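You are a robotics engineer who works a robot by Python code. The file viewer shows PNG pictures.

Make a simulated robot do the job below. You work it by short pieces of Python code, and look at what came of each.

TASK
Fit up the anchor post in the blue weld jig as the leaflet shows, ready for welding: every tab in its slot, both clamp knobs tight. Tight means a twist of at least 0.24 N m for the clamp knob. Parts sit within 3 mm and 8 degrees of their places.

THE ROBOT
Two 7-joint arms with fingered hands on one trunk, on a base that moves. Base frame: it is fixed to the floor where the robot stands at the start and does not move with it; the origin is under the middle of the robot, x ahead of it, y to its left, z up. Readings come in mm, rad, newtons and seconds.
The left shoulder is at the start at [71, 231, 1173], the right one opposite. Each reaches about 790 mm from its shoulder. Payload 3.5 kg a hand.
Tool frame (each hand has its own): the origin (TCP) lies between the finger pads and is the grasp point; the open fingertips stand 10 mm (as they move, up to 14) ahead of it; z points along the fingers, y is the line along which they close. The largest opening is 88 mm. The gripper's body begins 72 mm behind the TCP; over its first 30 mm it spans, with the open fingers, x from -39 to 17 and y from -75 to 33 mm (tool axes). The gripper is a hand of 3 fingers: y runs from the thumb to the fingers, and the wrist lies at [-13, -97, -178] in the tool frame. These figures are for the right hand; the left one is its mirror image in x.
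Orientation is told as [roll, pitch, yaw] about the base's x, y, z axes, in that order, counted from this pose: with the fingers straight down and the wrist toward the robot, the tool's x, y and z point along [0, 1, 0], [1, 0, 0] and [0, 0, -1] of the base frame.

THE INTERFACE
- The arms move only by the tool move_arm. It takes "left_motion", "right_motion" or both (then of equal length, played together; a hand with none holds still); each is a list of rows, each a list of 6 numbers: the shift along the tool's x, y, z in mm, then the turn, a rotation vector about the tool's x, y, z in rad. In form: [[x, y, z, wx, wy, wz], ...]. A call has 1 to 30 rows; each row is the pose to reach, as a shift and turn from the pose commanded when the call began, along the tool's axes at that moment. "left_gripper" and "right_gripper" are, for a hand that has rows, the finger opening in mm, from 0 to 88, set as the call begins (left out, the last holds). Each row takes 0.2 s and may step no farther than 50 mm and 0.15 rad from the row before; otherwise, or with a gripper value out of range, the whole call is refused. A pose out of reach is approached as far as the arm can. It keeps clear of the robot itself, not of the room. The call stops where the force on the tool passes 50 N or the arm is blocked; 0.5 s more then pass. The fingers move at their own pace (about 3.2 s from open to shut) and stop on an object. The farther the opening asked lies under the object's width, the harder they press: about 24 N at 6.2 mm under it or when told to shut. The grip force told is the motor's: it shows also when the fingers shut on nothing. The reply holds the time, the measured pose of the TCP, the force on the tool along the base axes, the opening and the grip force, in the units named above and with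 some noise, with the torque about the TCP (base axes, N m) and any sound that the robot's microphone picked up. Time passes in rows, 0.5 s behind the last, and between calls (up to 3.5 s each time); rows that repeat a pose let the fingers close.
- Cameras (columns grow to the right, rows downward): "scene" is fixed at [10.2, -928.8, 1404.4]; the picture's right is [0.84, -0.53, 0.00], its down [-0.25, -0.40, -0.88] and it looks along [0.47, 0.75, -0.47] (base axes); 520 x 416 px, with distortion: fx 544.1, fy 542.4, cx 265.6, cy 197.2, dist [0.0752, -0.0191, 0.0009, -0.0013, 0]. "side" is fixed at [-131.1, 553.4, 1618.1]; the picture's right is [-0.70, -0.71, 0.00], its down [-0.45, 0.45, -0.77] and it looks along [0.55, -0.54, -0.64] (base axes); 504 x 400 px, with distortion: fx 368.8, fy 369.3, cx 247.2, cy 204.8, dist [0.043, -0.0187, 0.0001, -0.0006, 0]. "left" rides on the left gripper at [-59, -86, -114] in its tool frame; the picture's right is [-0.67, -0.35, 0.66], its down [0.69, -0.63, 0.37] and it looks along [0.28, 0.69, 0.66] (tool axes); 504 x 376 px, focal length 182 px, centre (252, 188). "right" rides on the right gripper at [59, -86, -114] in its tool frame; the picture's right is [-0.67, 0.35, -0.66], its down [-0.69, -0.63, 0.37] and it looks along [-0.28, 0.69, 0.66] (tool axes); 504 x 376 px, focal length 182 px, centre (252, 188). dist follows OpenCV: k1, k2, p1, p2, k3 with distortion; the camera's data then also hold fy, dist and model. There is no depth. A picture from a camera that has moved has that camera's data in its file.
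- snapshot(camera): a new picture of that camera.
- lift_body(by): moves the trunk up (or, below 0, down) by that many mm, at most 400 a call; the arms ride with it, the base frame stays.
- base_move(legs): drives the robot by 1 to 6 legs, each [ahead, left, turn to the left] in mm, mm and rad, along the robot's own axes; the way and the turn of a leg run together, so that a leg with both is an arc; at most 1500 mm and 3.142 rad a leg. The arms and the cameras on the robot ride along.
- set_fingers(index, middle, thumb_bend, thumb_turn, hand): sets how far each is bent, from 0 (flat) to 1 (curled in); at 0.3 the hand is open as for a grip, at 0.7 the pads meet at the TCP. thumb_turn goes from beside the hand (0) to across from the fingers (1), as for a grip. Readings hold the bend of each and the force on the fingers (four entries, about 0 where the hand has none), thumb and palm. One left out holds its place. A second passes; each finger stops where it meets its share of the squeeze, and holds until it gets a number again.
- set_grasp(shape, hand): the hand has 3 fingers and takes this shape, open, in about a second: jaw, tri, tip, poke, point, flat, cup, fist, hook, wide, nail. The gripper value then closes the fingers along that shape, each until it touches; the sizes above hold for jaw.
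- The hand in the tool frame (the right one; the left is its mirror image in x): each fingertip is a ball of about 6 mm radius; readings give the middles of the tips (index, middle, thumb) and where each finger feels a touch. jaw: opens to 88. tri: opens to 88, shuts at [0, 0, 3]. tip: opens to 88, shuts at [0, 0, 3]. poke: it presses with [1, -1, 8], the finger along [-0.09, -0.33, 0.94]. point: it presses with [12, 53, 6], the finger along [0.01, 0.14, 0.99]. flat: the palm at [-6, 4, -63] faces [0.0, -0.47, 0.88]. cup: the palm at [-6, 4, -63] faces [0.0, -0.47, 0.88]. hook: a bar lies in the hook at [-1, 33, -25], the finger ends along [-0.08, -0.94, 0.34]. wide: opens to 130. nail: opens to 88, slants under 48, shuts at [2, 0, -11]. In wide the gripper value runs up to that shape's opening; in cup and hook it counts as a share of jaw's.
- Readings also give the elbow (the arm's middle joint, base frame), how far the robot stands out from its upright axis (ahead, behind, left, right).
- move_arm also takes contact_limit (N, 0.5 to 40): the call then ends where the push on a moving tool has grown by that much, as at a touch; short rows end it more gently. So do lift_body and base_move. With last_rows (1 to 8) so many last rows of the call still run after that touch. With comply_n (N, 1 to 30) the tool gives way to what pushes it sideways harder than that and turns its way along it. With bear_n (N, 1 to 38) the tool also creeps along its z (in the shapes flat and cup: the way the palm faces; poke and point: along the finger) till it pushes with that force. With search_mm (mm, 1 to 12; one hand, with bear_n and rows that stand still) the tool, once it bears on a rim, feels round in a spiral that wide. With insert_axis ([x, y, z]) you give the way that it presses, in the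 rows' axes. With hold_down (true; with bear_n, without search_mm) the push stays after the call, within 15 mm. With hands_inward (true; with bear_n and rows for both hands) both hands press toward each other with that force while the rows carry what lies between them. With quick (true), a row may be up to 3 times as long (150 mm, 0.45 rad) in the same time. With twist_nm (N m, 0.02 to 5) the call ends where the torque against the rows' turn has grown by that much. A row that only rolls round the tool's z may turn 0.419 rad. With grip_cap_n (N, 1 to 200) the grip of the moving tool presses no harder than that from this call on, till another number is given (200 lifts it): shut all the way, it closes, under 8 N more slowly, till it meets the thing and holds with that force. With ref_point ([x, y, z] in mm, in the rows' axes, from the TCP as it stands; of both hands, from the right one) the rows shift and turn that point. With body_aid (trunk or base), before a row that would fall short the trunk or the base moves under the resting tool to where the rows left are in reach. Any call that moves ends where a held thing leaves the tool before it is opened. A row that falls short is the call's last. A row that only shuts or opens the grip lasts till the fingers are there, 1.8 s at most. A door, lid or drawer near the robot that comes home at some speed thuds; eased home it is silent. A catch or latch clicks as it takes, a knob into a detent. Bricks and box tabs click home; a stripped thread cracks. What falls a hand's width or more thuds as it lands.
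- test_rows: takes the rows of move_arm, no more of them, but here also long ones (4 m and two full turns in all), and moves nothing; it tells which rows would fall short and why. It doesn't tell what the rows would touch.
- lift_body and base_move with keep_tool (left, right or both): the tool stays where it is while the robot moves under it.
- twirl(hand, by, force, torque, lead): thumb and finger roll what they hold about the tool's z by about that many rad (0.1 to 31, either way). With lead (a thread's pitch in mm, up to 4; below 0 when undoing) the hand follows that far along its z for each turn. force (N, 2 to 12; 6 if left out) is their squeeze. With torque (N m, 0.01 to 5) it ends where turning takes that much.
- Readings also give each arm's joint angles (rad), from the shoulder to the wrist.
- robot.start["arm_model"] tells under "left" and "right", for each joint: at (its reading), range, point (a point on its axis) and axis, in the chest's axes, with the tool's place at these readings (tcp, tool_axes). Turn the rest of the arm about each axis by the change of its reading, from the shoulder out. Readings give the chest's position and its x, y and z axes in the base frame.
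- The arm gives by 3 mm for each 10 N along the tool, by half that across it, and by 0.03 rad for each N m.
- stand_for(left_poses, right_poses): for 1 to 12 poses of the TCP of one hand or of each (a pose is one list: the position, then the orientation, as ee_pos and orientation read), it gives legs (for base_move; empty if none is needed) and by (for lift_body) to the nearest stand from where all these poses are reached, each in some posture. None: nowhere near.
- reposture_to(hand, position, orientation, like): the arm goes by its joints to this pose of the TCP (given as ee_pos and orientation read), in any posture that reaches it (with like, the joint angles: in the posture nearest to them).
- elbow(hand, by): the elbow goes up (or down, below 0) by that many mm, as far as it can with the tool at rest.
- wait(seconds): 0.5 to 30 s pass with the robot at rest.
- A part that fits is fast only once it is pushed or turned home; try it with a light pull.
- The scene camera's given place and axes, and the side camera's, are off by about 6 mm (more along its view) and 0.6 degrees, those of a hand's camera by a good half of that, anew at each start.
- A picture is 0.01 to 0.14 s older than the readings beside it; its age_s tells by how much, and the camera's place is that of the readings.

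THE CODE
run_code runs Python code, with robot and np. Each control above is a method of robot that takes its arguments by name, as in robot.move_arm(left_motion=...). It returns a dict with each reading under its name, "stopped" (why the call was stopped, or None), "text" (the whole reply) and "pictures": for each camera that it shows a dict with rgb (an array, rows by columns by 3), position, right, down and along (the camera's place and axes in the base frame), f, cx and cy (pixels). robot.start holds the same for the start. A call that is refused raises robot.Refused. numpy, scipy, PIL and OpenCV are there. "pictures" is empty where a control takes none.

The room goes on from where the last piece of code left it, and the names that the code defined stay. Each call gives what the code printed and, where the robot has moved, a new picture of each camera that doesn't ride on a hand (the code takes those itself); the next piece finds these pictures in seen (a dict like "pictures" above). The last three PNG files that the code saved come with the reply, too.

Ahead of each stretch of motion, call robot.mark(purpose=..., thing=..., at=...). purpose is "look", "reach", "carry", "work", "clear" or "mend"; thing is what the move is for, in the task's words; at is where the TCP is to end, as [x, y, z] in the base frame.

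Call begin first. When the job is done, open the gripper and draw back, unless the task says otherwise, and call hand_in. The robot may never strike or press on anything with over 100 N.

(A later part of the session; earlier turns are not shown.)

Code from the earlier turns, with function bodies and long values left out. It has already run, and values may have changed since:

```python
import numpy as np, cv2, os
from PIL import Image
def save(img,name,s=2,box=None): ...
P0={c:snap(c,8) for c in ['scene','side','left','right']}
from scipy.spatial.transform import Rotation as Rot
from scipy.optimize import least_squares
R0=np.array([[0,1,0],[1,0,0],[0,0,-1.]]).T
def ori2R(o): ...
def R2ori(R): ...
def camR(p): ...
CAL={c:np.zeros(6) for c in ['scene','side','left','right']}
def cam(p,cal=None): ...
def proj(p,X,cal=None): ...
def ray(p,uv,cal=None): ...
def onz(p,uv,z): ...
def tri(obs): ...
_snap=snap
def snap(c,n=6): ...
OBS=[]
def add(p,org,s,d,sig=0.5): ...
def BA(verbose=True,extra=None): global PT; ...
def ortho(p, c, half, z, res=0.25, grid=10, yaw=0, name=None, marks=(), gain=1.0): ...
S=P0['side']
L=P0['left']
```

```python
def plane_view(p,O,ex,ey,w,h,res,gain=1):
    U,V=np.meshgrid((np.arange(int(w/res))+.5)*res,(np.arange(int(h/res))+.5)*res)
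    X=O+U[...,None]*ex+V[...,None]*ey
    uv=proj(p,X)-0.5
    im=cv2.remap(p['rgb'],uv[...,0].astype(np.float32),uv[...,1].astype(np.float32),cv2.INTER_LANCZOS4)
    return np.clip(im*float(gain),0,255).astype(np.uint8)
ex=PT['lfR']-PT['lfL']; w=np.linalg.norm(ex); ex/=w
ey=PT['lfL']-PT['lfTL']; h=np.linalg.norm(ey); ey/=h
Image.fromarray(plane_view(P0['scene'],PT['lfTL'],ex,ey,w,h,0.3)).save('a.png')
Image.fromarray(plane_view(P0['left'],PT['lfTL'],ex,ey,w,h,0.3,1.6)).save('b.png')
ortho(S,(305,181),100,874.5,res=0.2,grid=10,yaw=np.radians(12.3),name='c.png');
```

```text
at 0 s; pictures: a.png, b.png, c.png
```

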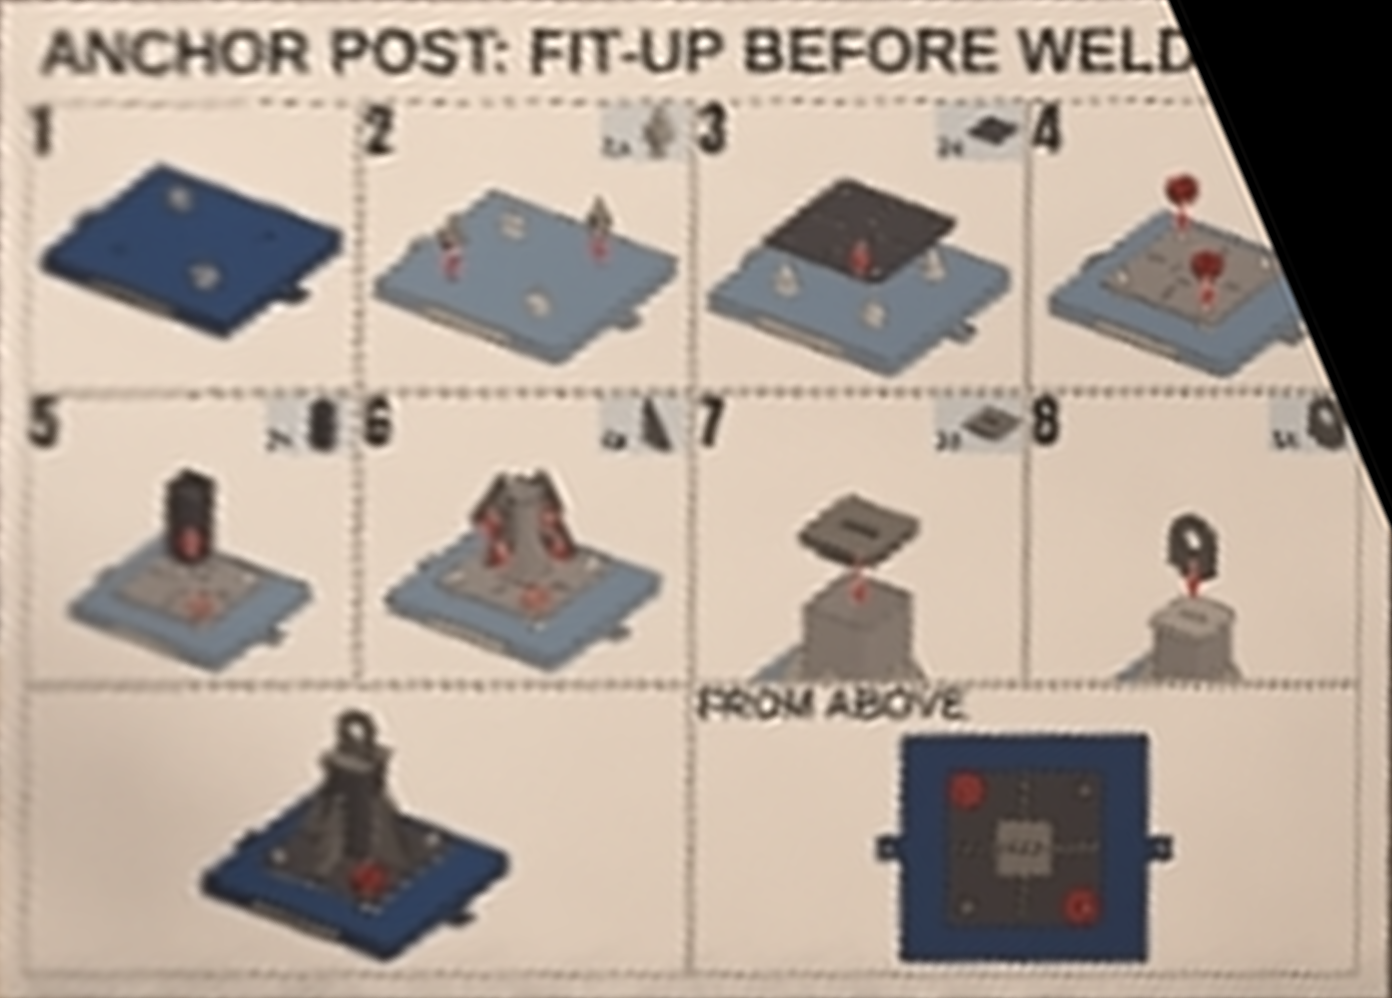

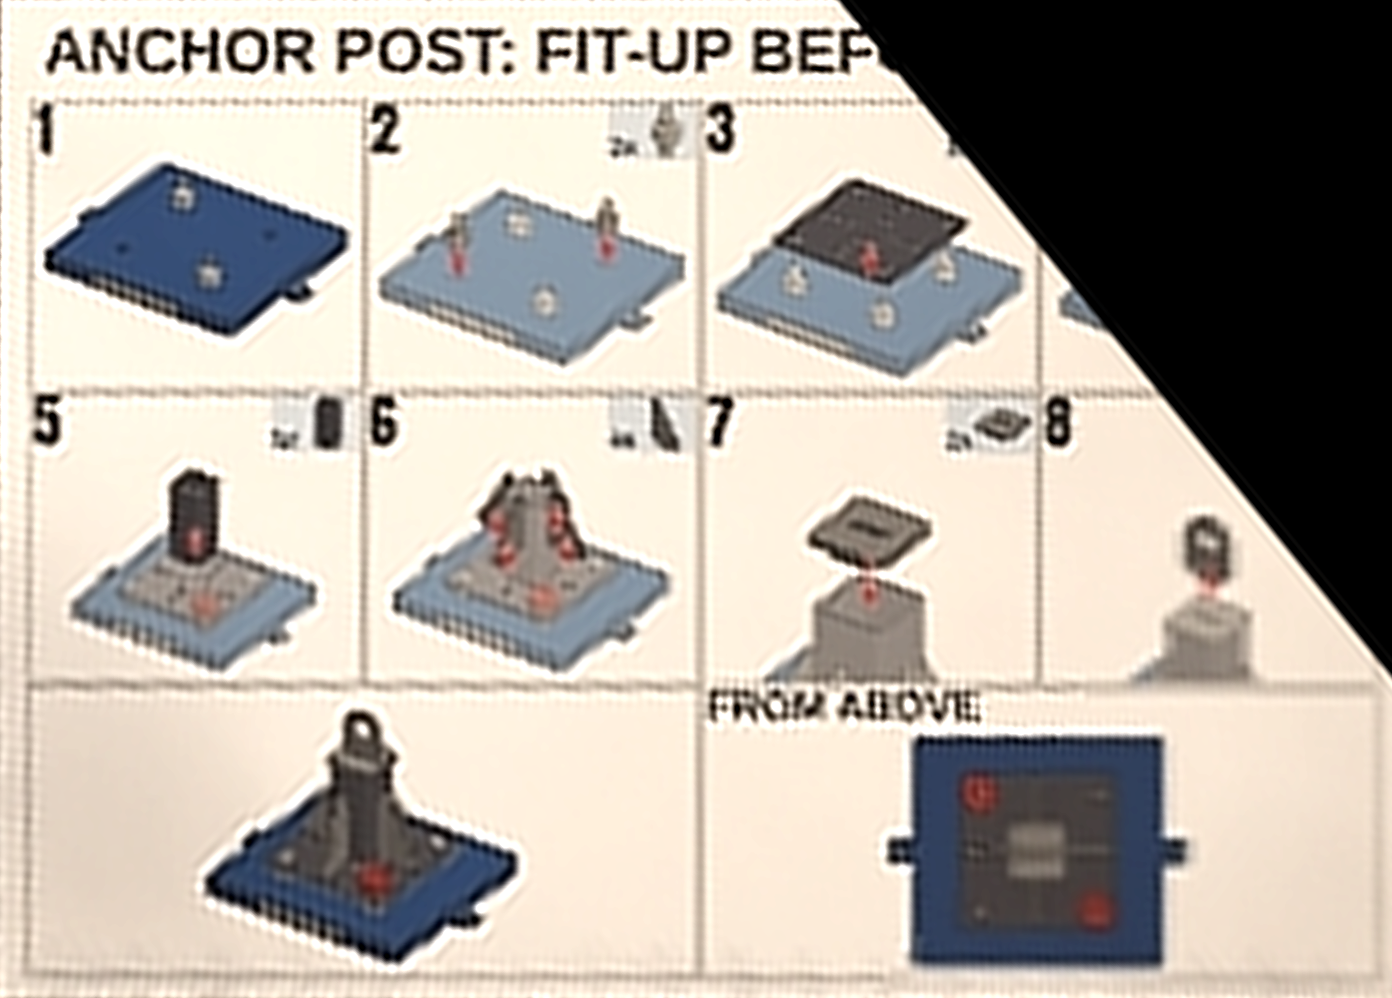

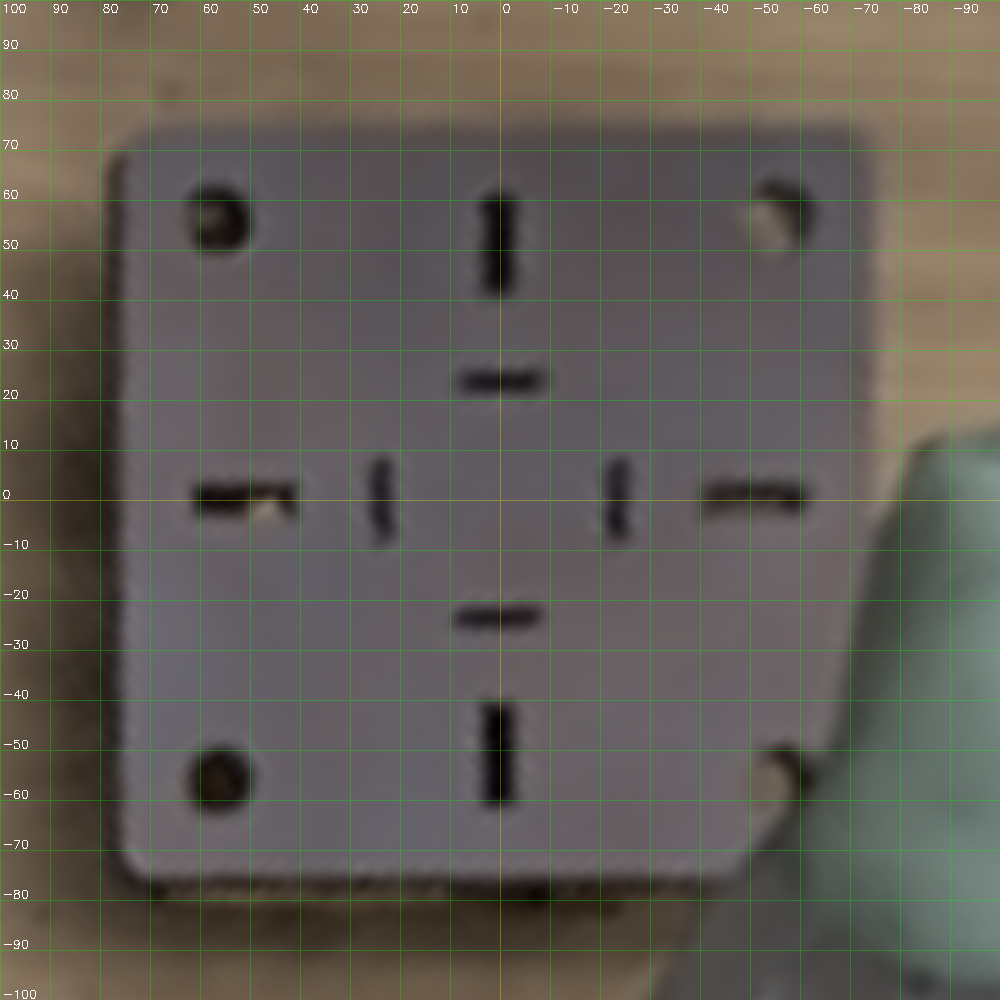

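```python
r=robot.snapshot(camera='right'); print(r.keys())
for i in range(4):
    r=robot.snapshot(camera='right'); print(r['pictures']['right']['position'],r['pictures']['right']['along']*1000, r.get('right_ee_pos'), r.get('t'))
AM=robot.start['arm_model']
ST=dict(robot.start)
def chest(st=None):
    st=st or ST
    return np.array(st['chest axes']).T,np.array(st['chest position'])
def fk(h,q,ch=None,full=False):
    m=AM[h]; R=np.eye(3); t=np.zeros(3); pts=[]
    for i in range(7):
        a=np.array(m['axis'][i]); a/=np.linalg.norm(a); p=np.array(m['point'][i])
        pts.append(R@p+t)
        Ri=cv2.Rodrigues(a*(q[i]-m['at'][i]))[0]
        t=R@(p-Ri@p)+t; R=R@Ri
    Rc,tc=ch or chest()
    pos=Rc@(R@np.array(m['tcp'])+t)+tc; Rt=Rc@R@np.array(m['tool_axes']).T
    if full: return pos,Rt,np.array(pts)@Rc.T+tc
    return pos,Rt
for h in ['left','right']:
    print(fk(h,ST[h+'_joint angles'],full=True))
def pose(h,st=None):
    st=st or ST
    return np.array(st[h+'_ee_pos'],float),ori2R(st[h+'_orientation'])
CMD={h:pose(h) for h in ['left','right']}
def RY(yaw,tx=0,ty=0):
    # degrees: yaw about base z, then tilts about tool x and y
    return Rot.from_euler('z',yaw,degrees=True).as_matrix()@R0@Rot.from_rotvec(np.radians([tx,ty,0])).as_matrix()
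def rel(base,p,R):
    p0,Rb=base
    return list(map(float,np.concatenate([Rb.T@(np.array(p)-p0),Rot.from_matrix(Rb.T@R).as_rotvec()])))
def test(h,wps):
    r=robot.test_rows(**{h+'_motion':[rel(CMD[h],p,R) for p,R in wps]})
    return r
r=test('right',[((379,-344,930),RY(0)),((379,-344,874),RY(0)),((379,-344,930),RY(0)),((471,-140,930),RY(0)),((471,-140,874),RY(0)),((390,-400,930),RY(0)),((341,-50,874),RY(20))])
print(r)
```

```text
dict_keys(['stopped', 'text', 'taken', 'pictures'])
[ 233.2 -344.4 1222. ] [ 694.4 -284.8 -660.9] None None
[ 233.2 -344.4 1222. ] [ 694.4 -284.8 -660.9] None None
[ 233.2 -344.4 1222. ] [ 694.4 -284.8 -660.9] None None
[ 233.2 -344.4 1222. ] [ 694.4 -284.8 -660.9] None None
(array([ 514.31,  -11.91, 1188.11]), array([[-0.,  1.,  0.],
       [ 1.,  0., -0.],
       [-0.,  0., -1.]]), array([[  50.44,  174.61, 1145.77],
       [  70.97,  232.86, 1172.77],
       [ 147.03,  252.85, 1217.08],
       [ 330.51,  271.4 , 1323.3 ],
       [ 374.68,  189.44, 1346.53],
       [ 417.15,    0.68, 1365.78],
       [ 450.29,    0.79, 1321.87]]))
(array([ 317.14, -400.09, 1110.3 ]), array([[-0.,  1.,  0.],
       [ 1.,  0., -0.],
       [-0.,  0., -1.]]), array([[  50.5 , -171.39, 1145.75],
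       [  39.33, -237.7 , 1150.95],
       [  17.94, -325.52, 1150.57],
       [  -8.34, -536.14, 1165.04],
       [  72.39, -513.15, 1211.6 ],
       [ 220.08, -412.55, 1288.01],
       [ 253.22, -412.66, 1244.18]]))
{'stopped': None, 'text': 'right hand would fall short: row 7 (row 7: joint 4 at its end (1 is at the shoulder); short by 231.0 mm and 0.227 rad; another posture of the arm reaches the last pose; with body_aid the robot looks for a place from which the rows are in reach)\nright fingertips at the last pose, as now bent (base frame): [[384.0, -28.0, 875.0], [389.0, -41.0, 874.0], [292.0, -66.0, 876.0]]', 'right hand would fall short': 'row 7 (row 7: joint 4 at its end (1 is at the shoulder); short by 231.0 mm and 0.227 rad; another posture of the arm reaches the last pose; with body_aid the robot looks for a place from which the rows are in reach)', 'right fingertips at the last pose, as now bent (base frame)': [[384.0, -28.0, 875.0], [389.0, -41.0, 874.0], [292.0, -66.0, 876.0]], 'pictures': {}}
at 0 s; pictures: scene, side
```

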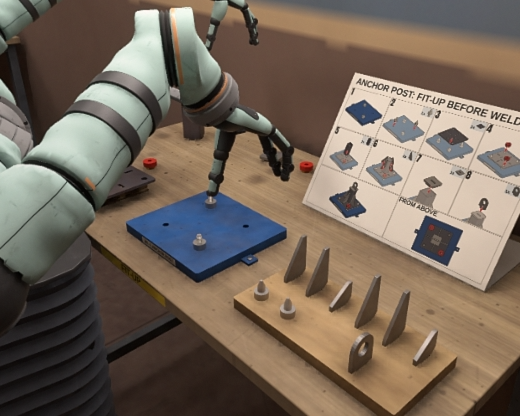

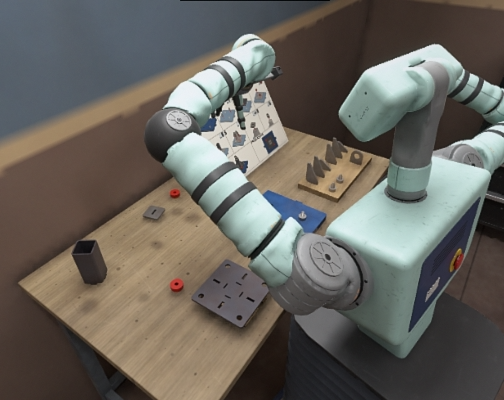

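```python
def fkJ(h,q,ch):
    m=AM[h]; R=np.eye(3); t=np.zeros(3); pts=[];ax=[]
    for i in range(7):
        a=np.array(m['axis'][i]); a/=np.linalg.norm(a); p=np.array(m['point'][i])
        pts.append(R@p+t); ax.append(R@a)
        Ri=cv2.Rodrigues(a*(q[i]-m['at'][i]))[0]
        t=R@(p-Ri@p)+t; R=R@Ri
    Rc,tc=ch
    pos=Rc@(R@np.array(m['tcp'])+t)+tc; Rt=Rc@R@np.array(m['tool_axes']).T
    pts=np.array(pts)@Rc.T+tc; ax=np.array(ax)@Rc.T
    J=np.vstack([np.cross(ax,pos-pts).T/300,ax.T])
    return pos,Rt,J,pts
def ik(h,p,R,q0,ch,it=60):
    rg=np.array(AM[h]['range']).copy(); rg[5]=[-2.0,2.0]; mid=rg.mean(1); hw=(rg[:,1]-rg[:,0])/2
    q=np.array(q0,float)
    for i in range(it):
        pos,Rt,J,pts=fkJ(h,q,ch)
        e=np.concatenate([(np.array(p)-pos)/300,cv2.Rodrigues(R@Rt.T)[0].ravel()])
        Ji=J.T@np.linalg.inv(J@J.T+1e-3*np.eye(6))
        u=(q-mid)/hw
        dq=Ji@e+((np.eye(7)-Ji@J)@(-0.3*u**5) if i<it-8 else 0)
        dq*=min(1,0.4/np.abs(dq).max()) if np.abs(dq).max()>0 else 1
        q=np.clip(q+dq,rg[:,0],rg[:,1])
    return q,np.linalg.norm(e),float(np.min(hw-np.abs(q-mid))),pts[3]
Rc,tc=chest()
KP={'right':[('pin',(379,-344,874),RY(0)),('hB',(471,-140,874),RY(20)),('hA',(341,-50,874),RY(30)),('plate',(322,102,874),RY(12,0,15)),('plate57',(322,102,874),RY(57)),('plate100',(322,102,874),RY(102)),
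 ('g1',(455,-328,900),RY(100)),('g4',(490,-524,900),RY(100)),('near',(360,-103,915),RY(100)),('right190',(414,-140,915),RY(190)),('left',(398,-50,915),RY(10)),('far-80',(450,-87,915),RY(-80)),('g1-80',(455,-328,900),RY(-80)),('g4-80',(490,-524,900),RY(-80)),('eye',(406,-95,1030),RY(10))],
 'left':[('plate',(288,260,874),RY(12)),('plateJ',(392,-15,877),RY(10)),('k1',(433,263,858),RY(-20)),('s1',(361,-160,890),RY(-50)),('k2',(749,38,858),RY(-20)),('s2',(451,-30,890),RY(-30)),('tube',(616,392,940),RY(-43)),('tubeJ',(406,-95,970),RY(-80)),('tube',(616,392,940),RY(47)),('tubeJ',(406,-95,970),RY(10)),('cap',(719,141,855),RY(25)),('cap',(719,141,855),RY(-65))]}
for dx,dz in [(0,0),(0,120),(-50,100)]:
    print('==',dx,dz)
    for h in KP:
        for n,p,R in KP[h]:
            best=None
            for q0 in [ST[h+'_joint angles'],[0.8,0.6,0,1.5,0,0.5,0],[0.8,0.6,0,1.5,0,-0.5,0]]:
                s=ik(h,p,R,q0,(Rc,tc+[dx,0,dz]))
                if best is None or (s[1]<0.01 and (best[1]>0.01 or best[2]<0.1 and s[2]>best[2])): best=s
            print(h,n,best[0],'err %.3f margin %.2f'%best[1:3],best[3].round())
```

```text
== 0 0
right pin [ 0.01  1.59 -0.27  2.36  0.98 -1.07  1.41] err 0.000 margin 0.15 [  79. -540. 1140.]
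right hB [ 1.09  1.08 -1.16  2.13  1.08 -1.31  1.45] err 0.000 margin 0.38 [ 275. -448. 1089.]
right hA [ 1.37  0.87 -1.56  2.46  0.97 -1.58  2.  ] err 0.000 margin 0.06 [ 332. -382. 1112.]
right plate [ 0.09 -0.36 -0.81  2.11  0.23 -1.98  1.11] err 0.000 margin 0.02 [  55. -113.  870.]
right plate57 [ 1.49  0.45 -1.52  2.11  1.05 -1.31  1.55] err 0.000 margin 0.40 [ 369. -255. 1102.]
right plate100 [ 1.43  0.5  -1.41  1.9   1.62 -0.95  0.15] err 0.000 margin 0.61 [ 364. -275. 1091.]
right g1 [ 0.9   1.33 -0.84  1.54  2.6  -1.61 -1.  ] err 0.000 margin 0.27 [ 211. -500. 1115.]
right g4 [ 1.09  1.19 -0.89  0.56  2.86 -2.   -1.27] err 0.585 margin 0.00 [ 302. -428. 1122.]
right near [ 1.62  1.21 -1.68  2.17 -1.35  0.73  2.19] err 0.000 margin 0.35 [ 289. -440. 1206.]
right right190 [ 1.94  0.73 -2.03  1.56 -1.24  1.74  0.13] err 0.000 margin 0.26 [ 356. -301. 1247.]
right left [ 1.76  0.82 -1.72  2.32  1.24 -1.57  2.38] err 0.000 margin 0.19 [ 353. -338. 1209.]
right far-80 [-0.95  2.57  0.98  1.9   2.2  -1.53  3.  ] err 0.743 margin 0.00 [ 237. -410. 1300.]
right g1-80 [-1.14  2.57  0.91  1.86  1.88 -1.59  3.  ] err 0.168 margin 0.00 [ 248. -421. 1266.]
right g4-80 [ 1.37 -0.08  1.57  1.64 -0.89 -1.31  0.54] err 0.000 margin 0.33 [ 343. -172. 1039.]
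right eye [ 2.04  1.14 -1.65  2.4   1.57 -1.43  2.08] err 0.000 margin 0.11 [ 291. -397. 1297.]
left plate [ 0.52  1.59 -1.    2.51  0.86 -1.77  2.34] err 0.537 margin 0.00 [ 127.  536. 1139.]
left plateJ [ 2.03  0.34 -1.95  2.04  1.5  -1.54  2.92] err 0.000 margin 0.09 [ 360.  184. 1247.]
left k1 [ 0.9   1.48 -1.16  2.23  0.97 -0.9   1.22] err 0.000 margin 0.28 [ 182.  519. 1141.]
left s1 [ 1.66  0.28 -1.53  1.83  1.16 -1.25  1.61] err 0.000 margin 0.68 [ 371.  194. 1137.]
left k2 [ 1.47  0.25 -1.32  0.47  1.58 -0.85  0.45] err 0.172 margin 0.44 [ 352.  144. 1088.]
left s2 [ 1.55  0.64 -1.51  1.95  1.14 -1.32  1.72] err 0.000 margin 0.56 [ 366.  308. 1139.]
left tube [ 1.03  1.08 -0.59  1.05  2.06 -1.41 -0.34] err 0.000 margin 0.59 [ 268.  459. 1094.]
left tubeJ [ 1.59  0.59 -1.28  1.83  1.7  -1.07  0.5 ] err 0.000 margin 0.68 [ 371.  288. 1154.]
left tube [ 1.55  1.2  -1.56  1.44  1.48 -1.44  1.99] err 0.000 margin 0.56 [ 289.  446. 1192.]
left tubeJ [ 2.36  0.23 -1.89  1.8   1.85 -1.36  2.63] err 0.000 margin 0.38 [ 309.  126. 1326.]
left cap [ 1.47  0.31 -1.24  0.53  1.18 -1.23  1.49] err 0.000 margin 0.50 [ 366.  221. 1091.]
left cap [ 1.48  0.26 -0.53  0.03  1.81 -1.34 -0.94] err 0.170 margin 0.00 [ 360.  258. 1070.]
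== 0 120
right pin [-0.02  1.17 -0.41  2.12  0.67 -1.03  1.19] err 0.000 margin 0.39 [  54. -511. 1134.]
right hB [ 0.52  0.69 -0.73  1.88  0.76 -1.32  1.01] err 0.000 margin 0.63 [ 194. -400. 1049.]
right hA [ 0.21  0.4  -0.77  2.17  0.54 -1.58  0.91] err 0.000 margin 0.34 [ 100. -335.  982.]
right plate [ 0.21 -0.02 -0.92  1.89  0.2  -1.56  1.32] err 0.000 margin 0.38 [  88. -207.  966.]
right plate57 [ 0.83  0.31 -1.29  1.87  0.73 -1.35  1.03] err 0.000 margin 0.64 [ 264. -273. 1044.]
right plate100 [ 1.15  0.38 -1.46  1.67  1.45 -0.87 -0.08] err 0.000 margin 0.79 [ 330. -268. 1122.]
right g1 [ 0.72  1.1  -0.77  1.34  2.38 -1.54 -1.17] err 0.000 margin 0.46 [ 214. -476. 1158.]
right g4 [ 1.04  0.9  -0.73  0.17  2.54 -2.   -1.63] err 0.126 margin 0.00 [ 248. -458. 1171.]
right near [ 0.86  0.97 -1.1   1.98  1.8  -1.08 -0.48] err 0.000 margin 0.53 [ 251. -442. 1146.]
right right190 [ 1.64  0.6  -1.98  1.38 -1.38  1.62  0.16] err 0.000 margin 0.38 [ 370. -290. 1271.]
right left [ 0.15 -0.06 -0.49  2.09  0.32 -1.83  0.85] err 0.000 margin 0.17 [  80. -205.  966.]
right far-80 [-1.15  2.57  0.96  1.87  1.91 -1.48  3.  ] err 0.902 margin 0.00 [ 250. -421. 1382.]
right g1-80 [ 0.52 -0.38  0.52  1.8  -0.45 -1.82  1.45] err 0.000 margin 0.03 [ 169. -128. 1007.]
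right g4-80 [ 1.01 -0.08  1.38  1.44 -0.7  -1.25  0.78] err 0.000 margin 0.32 [ 292. -198. 1072.]
right eye [ 1.6   1.   -1.62  2.37  1.17 -1.56  2.21] err 0.000 margin 0.14 [ 327. -395. 1303.]
left plate [-0.4   0.3  -0.2   2.42  0.34 -1.49  0.92] err 0.000 margin 0.10 [ -84.  323. 1006.]
left plateJ [ 1.44  0.31 -1.81  1.82  1.18 -1.82  2.83] err 0.000 margin 0.17 [ 361.  226. 1188.]
left k1 [ 0.7   1.24 -1.21  1.97  0.6  -0.76  1.25] err 0.000 margin 0.54 [ 189.  501. 1179.]
left s1 [ 1.2   0.17 -1.48  1.62  0.82 -1.24  1.38] err 0.000 margin 0.57 [ 327.  205. 1119.]
left k2 [ 1.26  0.2  -1.54  0.43  1.65 -0.61  0.39] err 0.437 margin 0.40 [ 323.  151. 1133.]
left s2 [ 1.12  0.5  -1.38  1.74  0.81 -1.28  1.51] err 0.000 margin 0.72 [ 325.  307. 1126.]
left tube [ 0.89  0.86 -0.44  0.85  1.87 -1.3  -0.59] err 0.000 margin 0.70 [ 271.  426. 1147.]
left tubeJ [ 1.32  0.48 -1.33  1.73  1.42 -0.99  0.4 ] err 0.000 margin 0.79 [ 354.  284. 1181.]
left tube [ 1.2   1.03 -1.34  1.29  1.19 -1.35  1.99] err 0.000 margin 0.65 [ 294.  435. 1220.]
left tubeJ [ 2.    0.1  -1.93  1.69  1.57 -1.48  2.79] err 0.000 margin 0.21 [ 348.  117. 1333.]
left cap [ 1.33  0.04 -1.54  0.03  1.3  -0.82  1.3 ] err 0.130 margin 0.00 [ 348.  212. 1158.]
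left cap [ 1.28  0.18 -0.7   0.03  1.96 -1.17 -1.13] err 0.352 margin 0.00 [ 336.  256. 1131.]
== -50 100
right pin [ 0.23  1.24 -0.56  2.03  0.79 -1.03  1.23] err 0.000 margin 0.48 [  57. -515. 1134.]
right hB [ 0.7   0.71 -0.79  1.74  0.87 -1.26  0.99] err 0.000 margin 0.74 [ 189. -395. 1059.]
right hA [ 0.59  0.62 -0.96  2.1   0.72 -1.51  1.21] err 0.000 margin 0.42 [ 159. -375. 1022.]
right plate [ 0.44  0.04 -0.9   1.83  0.4  -1.62  1.44] err 0.000 margin 0.38 [ 110. -219.  962.]
right plate57 [ 0.99  0.35 -1.29  1.78  0.86 -1.24  1.  ] err 0.000 margin 0.73 [ 252. -272. 1064.]
right plate100 [ 1.87  0.21 -2.22  1.53  0.24  0.18  1.29] err 0.000 margin 0.34 [ 317. -162. 1279.]
right g1 [ 0.89  1.   -0.82  1.09  2.44 -1.67 -1.18] err 0.000 margin 0.33 [ 206. -448. 1145.]
right g4 [ 0.97  0.91 -0.26  0.43  2.23 -2.   -1.32] err 0.370 margin 0.00 [ 267. -399. 1192.]
right near [ 0.96  0.93 -1.07  1.82  1.96 -1.17 -0.56] err 0.000 margin 0.69 [ 223. -427. 1137.]
right right190 [ 1.7   0.5  -2.05  1.12 -1.32  1.78 -0.07] err 0.000 margin 0.22 [ 324. -260. 1257.]
right left [ 0.37  0.01 -0.44  1.98  0.48 -1.9   0.97] err 0.000 margin 0.10 [  95. -222.  957.]
right far-80 [-1.15  2.57  0.98  1.73  1.99 -1.5   3.  ] err 1.002 margin 0.00 [ 200. -421. 1363.]
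right g1-80 [ 0.75 -0.37  0.69  1.63 -0.57 -1.76  1.42] err 0.000 margin 0.03 [ 169. -122. 1016.]
right g4-80 [ 1.13  0.01  1.42  1.23 -0.86 -1.23  0.89] err 0.000 margin 0.41 [ 270. -216. 1085.]
right eye [ 1.61  1.01 -1.55  2.22  1.24 -1.44  2.  ] err 0.000 margin 0.30 [ 275. -397. 1291.]
left plate [ 0.27  1.15 -0.86  2.4   0.59 -1.63  1.97] err 0.000 margin 0.12 [  62.  504. 1105.]
left plateJ [ 1.47  0.36 -1.74  1.72  1.18 -1.71  2.64] err 0.000 margin 0.29 [ 315.  237. 1183.]
left k1 [ 0.83  1.2  -1.22  1.85  0.81 -0.74  1.1 ] err 0.000 margin 0.66 [ 166.  489. 1167.]
left s1 [ 1.28  0.19 -1.43  1.51  0.93 -1.14  1.23] err 0.000 margin 0.59 [ 290.  204. 1123.]
left k2 [ 1.27  0.25 -1.53  0.49  1.72 -0.66  0.38] err 0.618 margin 0.45 [ 279.  164. 1117.]
left s2 [ 1.21  0.49 -1.35  1.6   0.91 -1.18  1.37] err 0.000 margin 0.82 [ 289.  297. 1130.]
left tube [ 1.19  0.67 -0.2   0.3   1.65 -1.39 -0.82] err 0.028 margin 0.26 [ 300.  342. 1204.]
left tubeJ [ 1.35  0.46 -1.24  1.55  1.6  -1.03  0.2 ] err 0.000 margin 0.86 [ 309.  274. 1169.]
left tube [ 1.29  0.89 -1.32  0.98  1.25 -1.29  1.78] err 0.000 margin 0.71 [ 273.  395. 1199.]
left tubeJ [ 1.95  0.17 -1.87  1.57  1.57 -1.47  2.59] err 0.000 margin 0.41 [ 307.  139. 1308.]
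left cap [ 1.38  0.28 -1.7   0.46  1.32 -0.93  1.58] err 0.274 margin 0.43 [ 288.  169. 1132.]
left cap [ 1.31  0.19 -0.73  0.03  1.98 -1.22 -1.08] err 0.514 margin 0.00 [ 291.  254. 1120.]
at 0 s; pictures: none, as the robot has not moved
```

```python
def P6(p,R): return [float(x) for x in list(p)+list(R2ori(R))]
def uv2(yaw): 
    a=np.radians(yaw); return np.array([np.cos(a),np.sin(a),0]),np.array([-np.sin(a),np.cos(a),0])
def plate_poses(c,yaw,tilt=30,half=81):
    ex,ey=uv2(yaw); c=np.array(c,float)
    return (c+ey*half,RY(yaw,0,-tilt)),(c-ey*half,RY(yaw,0,tilt))
l0,r0=plate_poses((305,181,868),12.3); l1,r1=plate_poses((406,-95,870),10.3)
print(r0[1])
print('plate',robot.stand_for(left_poses=[P6(*l0),P6(*l1)],right_poses=[P6(*r0),P6(*r1)])['text'])
print('plate0',robot.stand_for(left_poses=[P6(*l0)],right_poses=[P6(*r0)])['text'])
print('plate1',robot.stand_for(left_poses=[P6(*l1)],right_poses=[P6(*r1)])['text'])
for h in KP:
    for n,p,R in KP[h]:
        print(h,n,robot.stand_for(**{h+'_poses':[P6(p,R)]})['text'].replace('\n',' '))
for dx,dz in [(0,0),(0,110),(-60,110)]:
    for h,(p,R) in [('left',l0),('left',l1),('right',r0),('right',r1)]:
        s=ik(h,p,R,[0.8,0.6,-1,1.8,1,-1.3,1.2],(Rc,tc+[dx,0,dz])); print(dx,dz,h,s[0],'err %.3f margin %.2f'%s[1:3],s[3].round())
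save(np.clip(P0['scene']['rgb']*1.8,0,255).astype(np.uint8),'a.png',12,(90,155,170,225))
save(np.clip(P0['side']['rgb']*1.5,0,255).astype(np.uint8),'b.png',4,(180,220,504,400))
```

```text
[[-0.18  0.98 -0.11]
 [ 0.85  0.21  0.49]
 [ 0.5   0.   -0.87]]
plate legs: []
by: 100.0
plate0 legs: []
by: 100.0
plate1 legs: []
by: 0.0
right pin legs: [] by: 0.0
right hB legs: [] by: 0.0
right hA legs: [] by: 0.0
right plate legs: [] by: 0.0
right plate57 legs: [] by: 0.0
right plate100 legs: [] by: 0.0
right g1 legs: [] by: -100.0
right g4 legs: [[75.0, -150.0, 0.0]] by: 0.0
right near legs: [] by: 0.0
right right190 legs: [] by: -100.0
right left legs: [] by: 0.0
right far-80 legs: [] by: 0.0
right g1-80 legs: [] by: 0.0
right g4-80 legs: [] by: 0.0
right eye legs: [] by: 0.0
left plate legs: [] by: 100.0
left plateJ legs: [] by: 0.0
left k1 legs: [] by: 0.0
left s1 legs: [] by: 0.0
left k2 legs: [[75.0, -75.0, 0.0]] by: -100.0
left s2 legs: [] by: 0.0
left tube legs: [[75.0, 0.0, 0.0]] by: 0.0
left tubeJ legs: [] by: 0.0
left tube legs: [] by: -100.0
left tubeJ legs: [] by: 0.0
left cap legs: [[75.0, 0.0, 0.0]] by: -100.0
left cap legs: [[75.0, -75.0, 0.0], [0.0, 0.0, -0.262]] by: -100.0
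0 0 left [-0.57  1.21  0.03  2.51  0.68 -0.86  1.61] err 0.178 margin 0.00 [ -47.  519. 1068.]
0 0 left [ 0.22 -0.04 -0.61  2.22  0.4  -1.84  1.55] err 0.000 margin 0.16 [ 98. 211. 848.]
0 0 right [ 0.69  0.3  -1.07  2.2   0.7  -1.73  1.98] err 0.000 margin 0.27 [ 234. -280.  902.]
0 0 right [ 0.46  1.21 -0.62  2.21  1.17 -0.87  1.25] err 0.000 margin 0.30 [ 154. -505. 1040.]
0 110 left [-0.41  1.06 -0.35  2.31  0.31 -0.64  1.57] err 0.000 margin 0.21 [ -43.  497. 1120.]
0 110 left [ 0.17  0.16 -0.72  1.98  0.2  -1.35  1.58] err 0.000 margin 0.54 [ 84. 268. 956.]
0 110 right [ 0.33  0.22 -1.    1.94  0.34 -1.29  1.52] err 0.000 margin 0.57 [ 130. -273.  964.]
0 110 right [ 0.38  1.04 -0.77  1.96  0.95 -0.64  1.07] err 0.000 margin 0.55 [ 143. -481. 1096.]
-60 110 left [-0.19  1.04 -0.39  2.2   0.51 -0.71  1.5 ] err 0.000 margin 0.32 [ -54.  496. 1097.]
-60 110 left [ 0.37  0.2  -0.7   1.81  0.31 -1.31  1.63] err 0.000 margin 0.61 [ 89. 276. 970.]
-60 110 right [ 0.53  0.25 -0.98  1.8   0.47 -1.2   1.54] err 0.000 margin 0.66 [ 130. -276.  986.]
-60 110 right [ 0.55  0.98 -0.83  1.75  1.14 -0.62  0.91] err 0.000 margin 0.76 [ 127. -462. 1097.]
at 0 s; pictures: scene, side, a.png, b.png
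```

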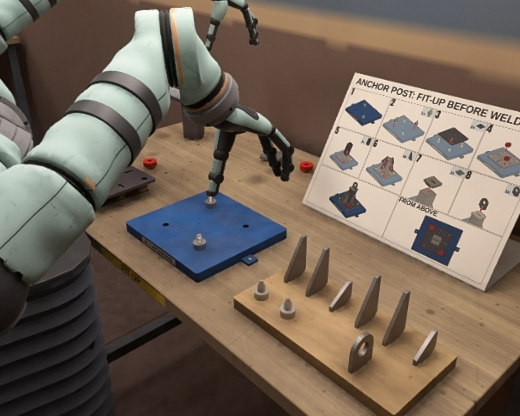

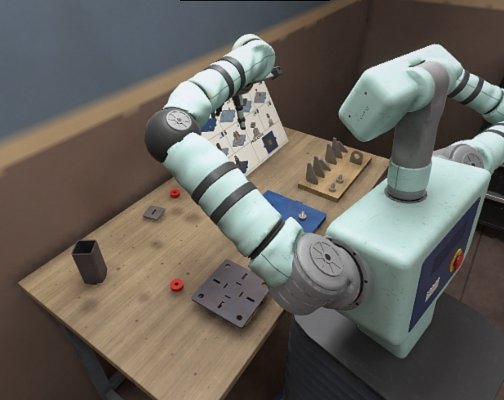

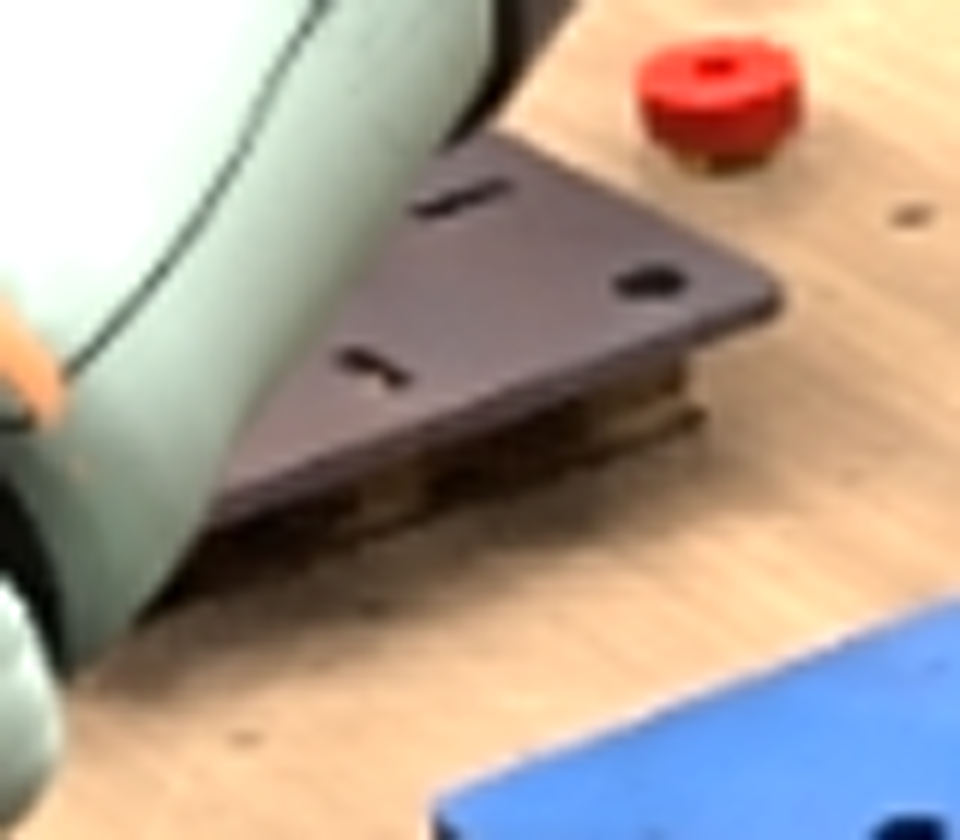

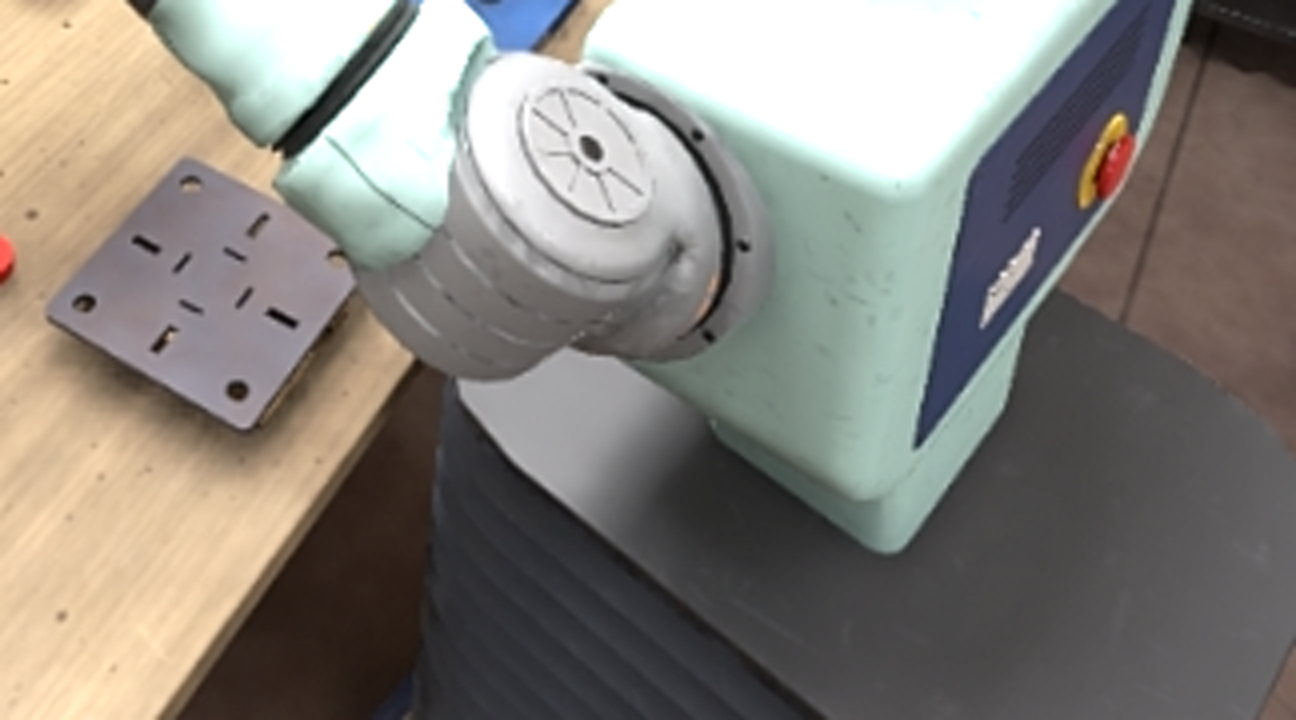

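```python
g=lambda im,k=0.55:(255*(im/255.)**k).astype(np.uint8)
save(g(P0['scene']['rgb']),'a.png',5,(0,200,220,416))
save(g(P0['right']['rgb']),'b.png',4,(0,180,280,376))
for z in (600,650,700,750):
    print(z,[onz(S,np.array([180,220])+np.array(uv)/4,z)[:2].round() for uv in [(460,385),(465,410),(520,470),(810,718),(1050,293),(1150,335),(1290,440)]])
    print('   ',[onz(P0['scene'],uv,z)[:2].round() for uv in [(92,245),(85,258),(60,277),(35,290)]])
```

```text
600 [array([253., -26.]), array([237., -12.]), array([175.,  -2.]), array([-66.,   3.]), array([ -32., -442.]), array([-105., -458.]), array([-214., -436.])]
    [array([288., 370.]), array([255., 318.]), array([180., 267.]), array([118., 246.])]
650 [array([235.,   2.]), array([219.,  16.]), array([160.,  25.]), array([-69.,  30.]), array([ -37., -393.]), array([-106., -408.]), array([-210., -388.])]
    [array([271., 290.]), array([239., 241.]), array([169., 193.]), array([111., 173.])]
700 [array([216.,  31.]), array([201.,  44.]), array([145.,  53.]), array([-72.,  57.]), array([ -42., -344.]), array([-107., -359.]), array([-206., -339.])]
    [array([253., 209.]), array([224., 163.]), array([158., 119.]), array([104., 100.])]
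750 [array([197.,  59.]), array([183.,  71.]), array([130.,  80.]), array([-75.,  84.]), array([ -46., -296.]), array([-108., -309.]), array([-201., -290.])]
    [array([236., 128.]), array([209.,  86.]), array([148.,  45.]), array([97., 27.])]
at 0 s; pictures: a.png, b.png
```

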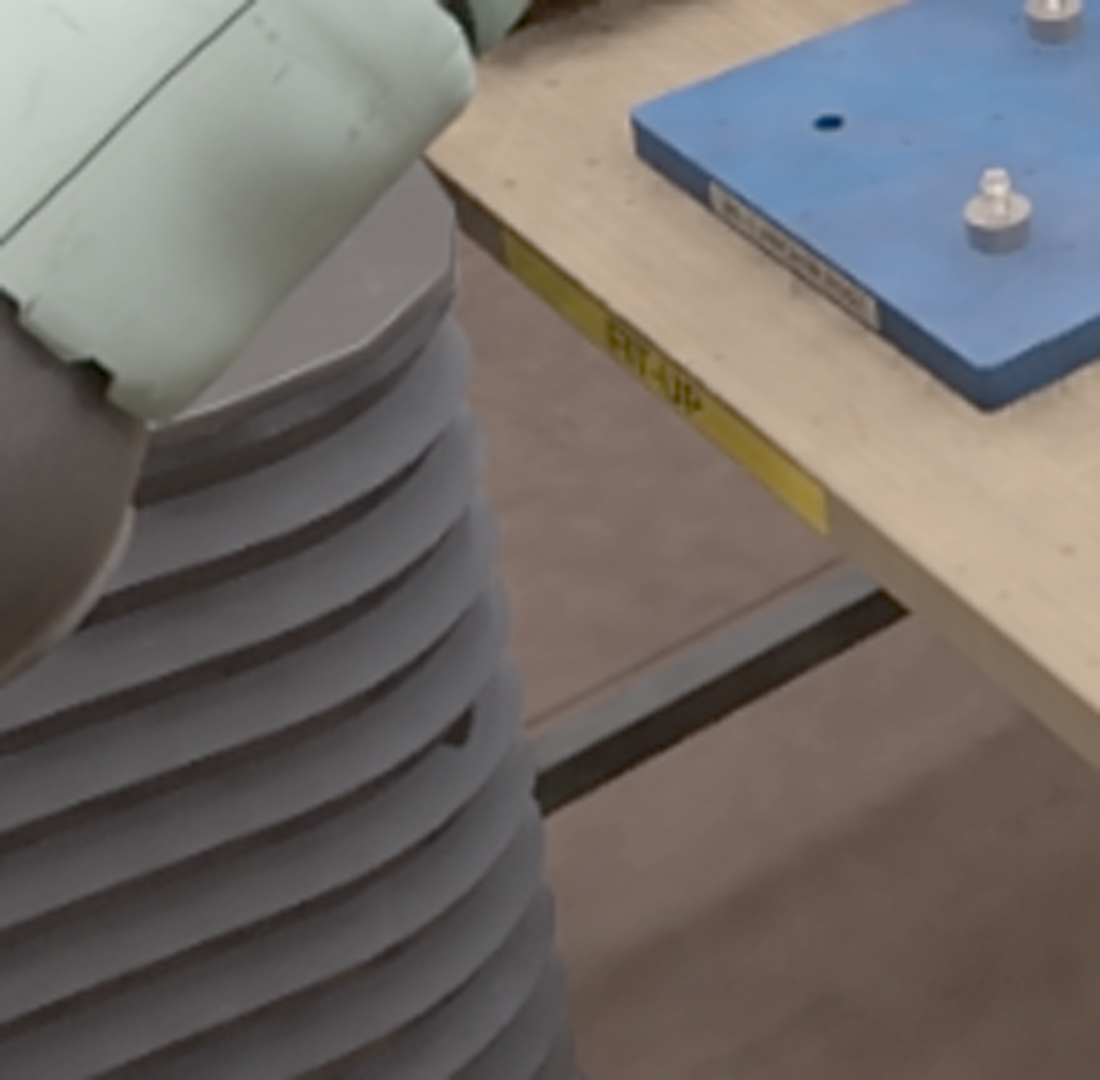

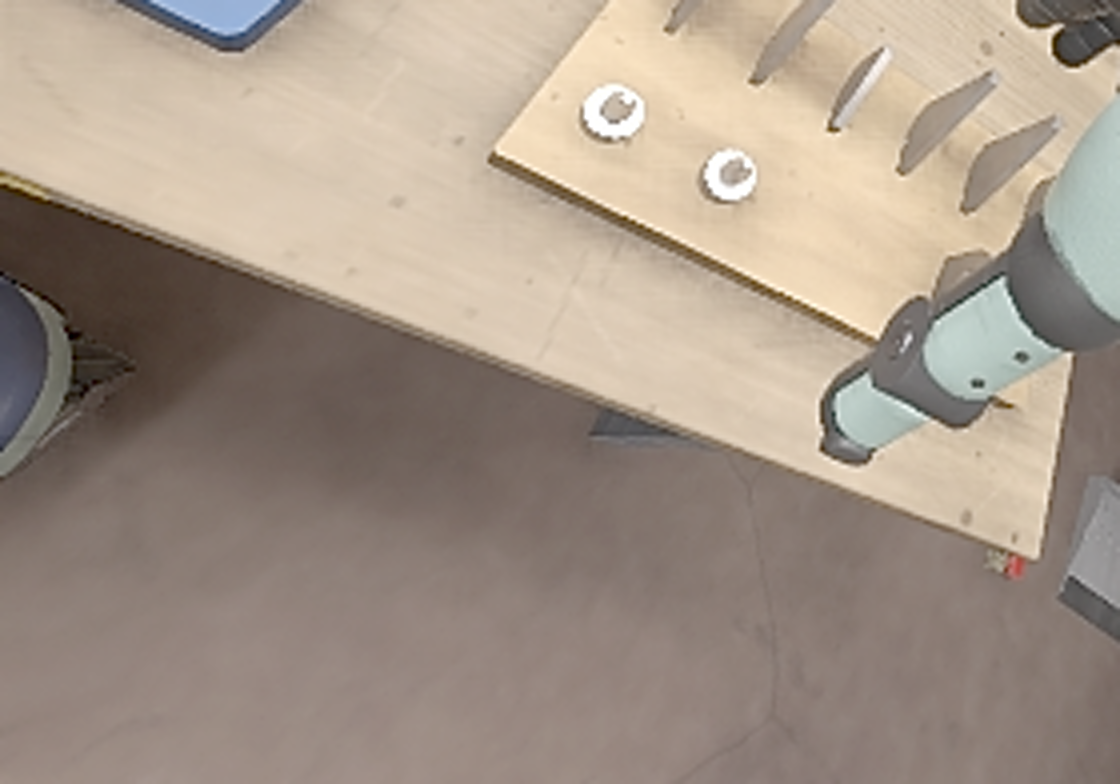

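```python
def view(p,box,s,polys=(),name=None,gam=1.0,pts=()):
    x0,y0,x1,y1=[int(round(v)) for v in box]
    pad=cv2.copyMakeBorder(p['rgb'],200,200,200,200,cv2.BORDER_CONSTANT)
    im=cv2.resize(g(pad[y0+200:y1+200,x0+200:x1+200],gam),None,fx=s,fy=s,interpolation=cv2.INTER_CUBIC)
    cols=[(255,0,255),(0,255,0),(0,255,255),(255,255,0)]
    for i,pl in enumerate(polys):
        col=cols[0]
        if isinstance(pl,tuple): pl,k=pl; col=cols[k]
        uv=(proj(p,np.array(pl,float))-[x0,y0])*s-0.5
        cv2.polylines(im,[(uv*16).astype(np.int32)],False,col,1,cv2.LINE_AA,4)
    for X in pts:
        uv=(proj(p,np.array(X,float))-[x0,y0])*s
        cv2.drawMarker(im,(int(uv[0]),int(uv[1])),(0,255,0),0,9)
    cv2.putText(im,'%s org (%d,%d) s %g'%(p['name'],x0,y0,s),(4,14),0,0.45,(255,255,0),1)
    if name: Image.fromarray(im).save(name)
    return im
def viewat(p,X,half,s,**k):
    c=proj(p,X).round(); return view(p,(c[0]-half,c[1]-half,c[0]+half,c[1]+half),s,**k)
C=P0['scene']
print([onz(C,np.array([0,200])+np.array(uv)/5,896).round() for uv in [(425,160),(455,205),(455,262),(365,342),(165,425)]])
print([onz(S,np.array([180,220])+np.array(uv)/4,896).round() for uv in [(460,385),(465,410),(520,470),(810,718),(1050,293),(1150,335),(1290,440)]])
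e=[onz(C,np.array([0,200])+np.array(uv)/5,840) for uv in [(428,152),(1098,690)]]; print(e)
e2=[onz(S,np.array([180,220])+np.array(uv)/4,840) for uv in [(415,358),(160,718)]]; print(e2)
view(C,(0,200,220,416),4,[[(186,-108,896),(186,-108,450)]],'a.png',0.55)
view(S,(180,220,504,400),4,[[(141,143,896),(141,143,450)]],'b.png',0.55);
```

```text
[array([187., -58., 896.]), array([187., -93., 896.]), array([ 177., -129.,  896.]), array([ 139., -160.,  896.]), array([  77., -172.,  896.])]
[array([142., 142., 896.]), array([130., 152., 896.]), array([ 87., 160., 896.]), array([-84., 163., 896.]), array([ -60., -153.,  896.]), array([-112., -164.,  896.]), array([-189., -149.,  896.])]
[array([209.87,  42.97, 840.  ]), array([ 288.64, -371.01,  840.  ])]
[array([194.9 , 115.33, 840.  ]), array([147.38, 364.92, 840.  ])]
at 0 s; pictures: a.png, b.png
```

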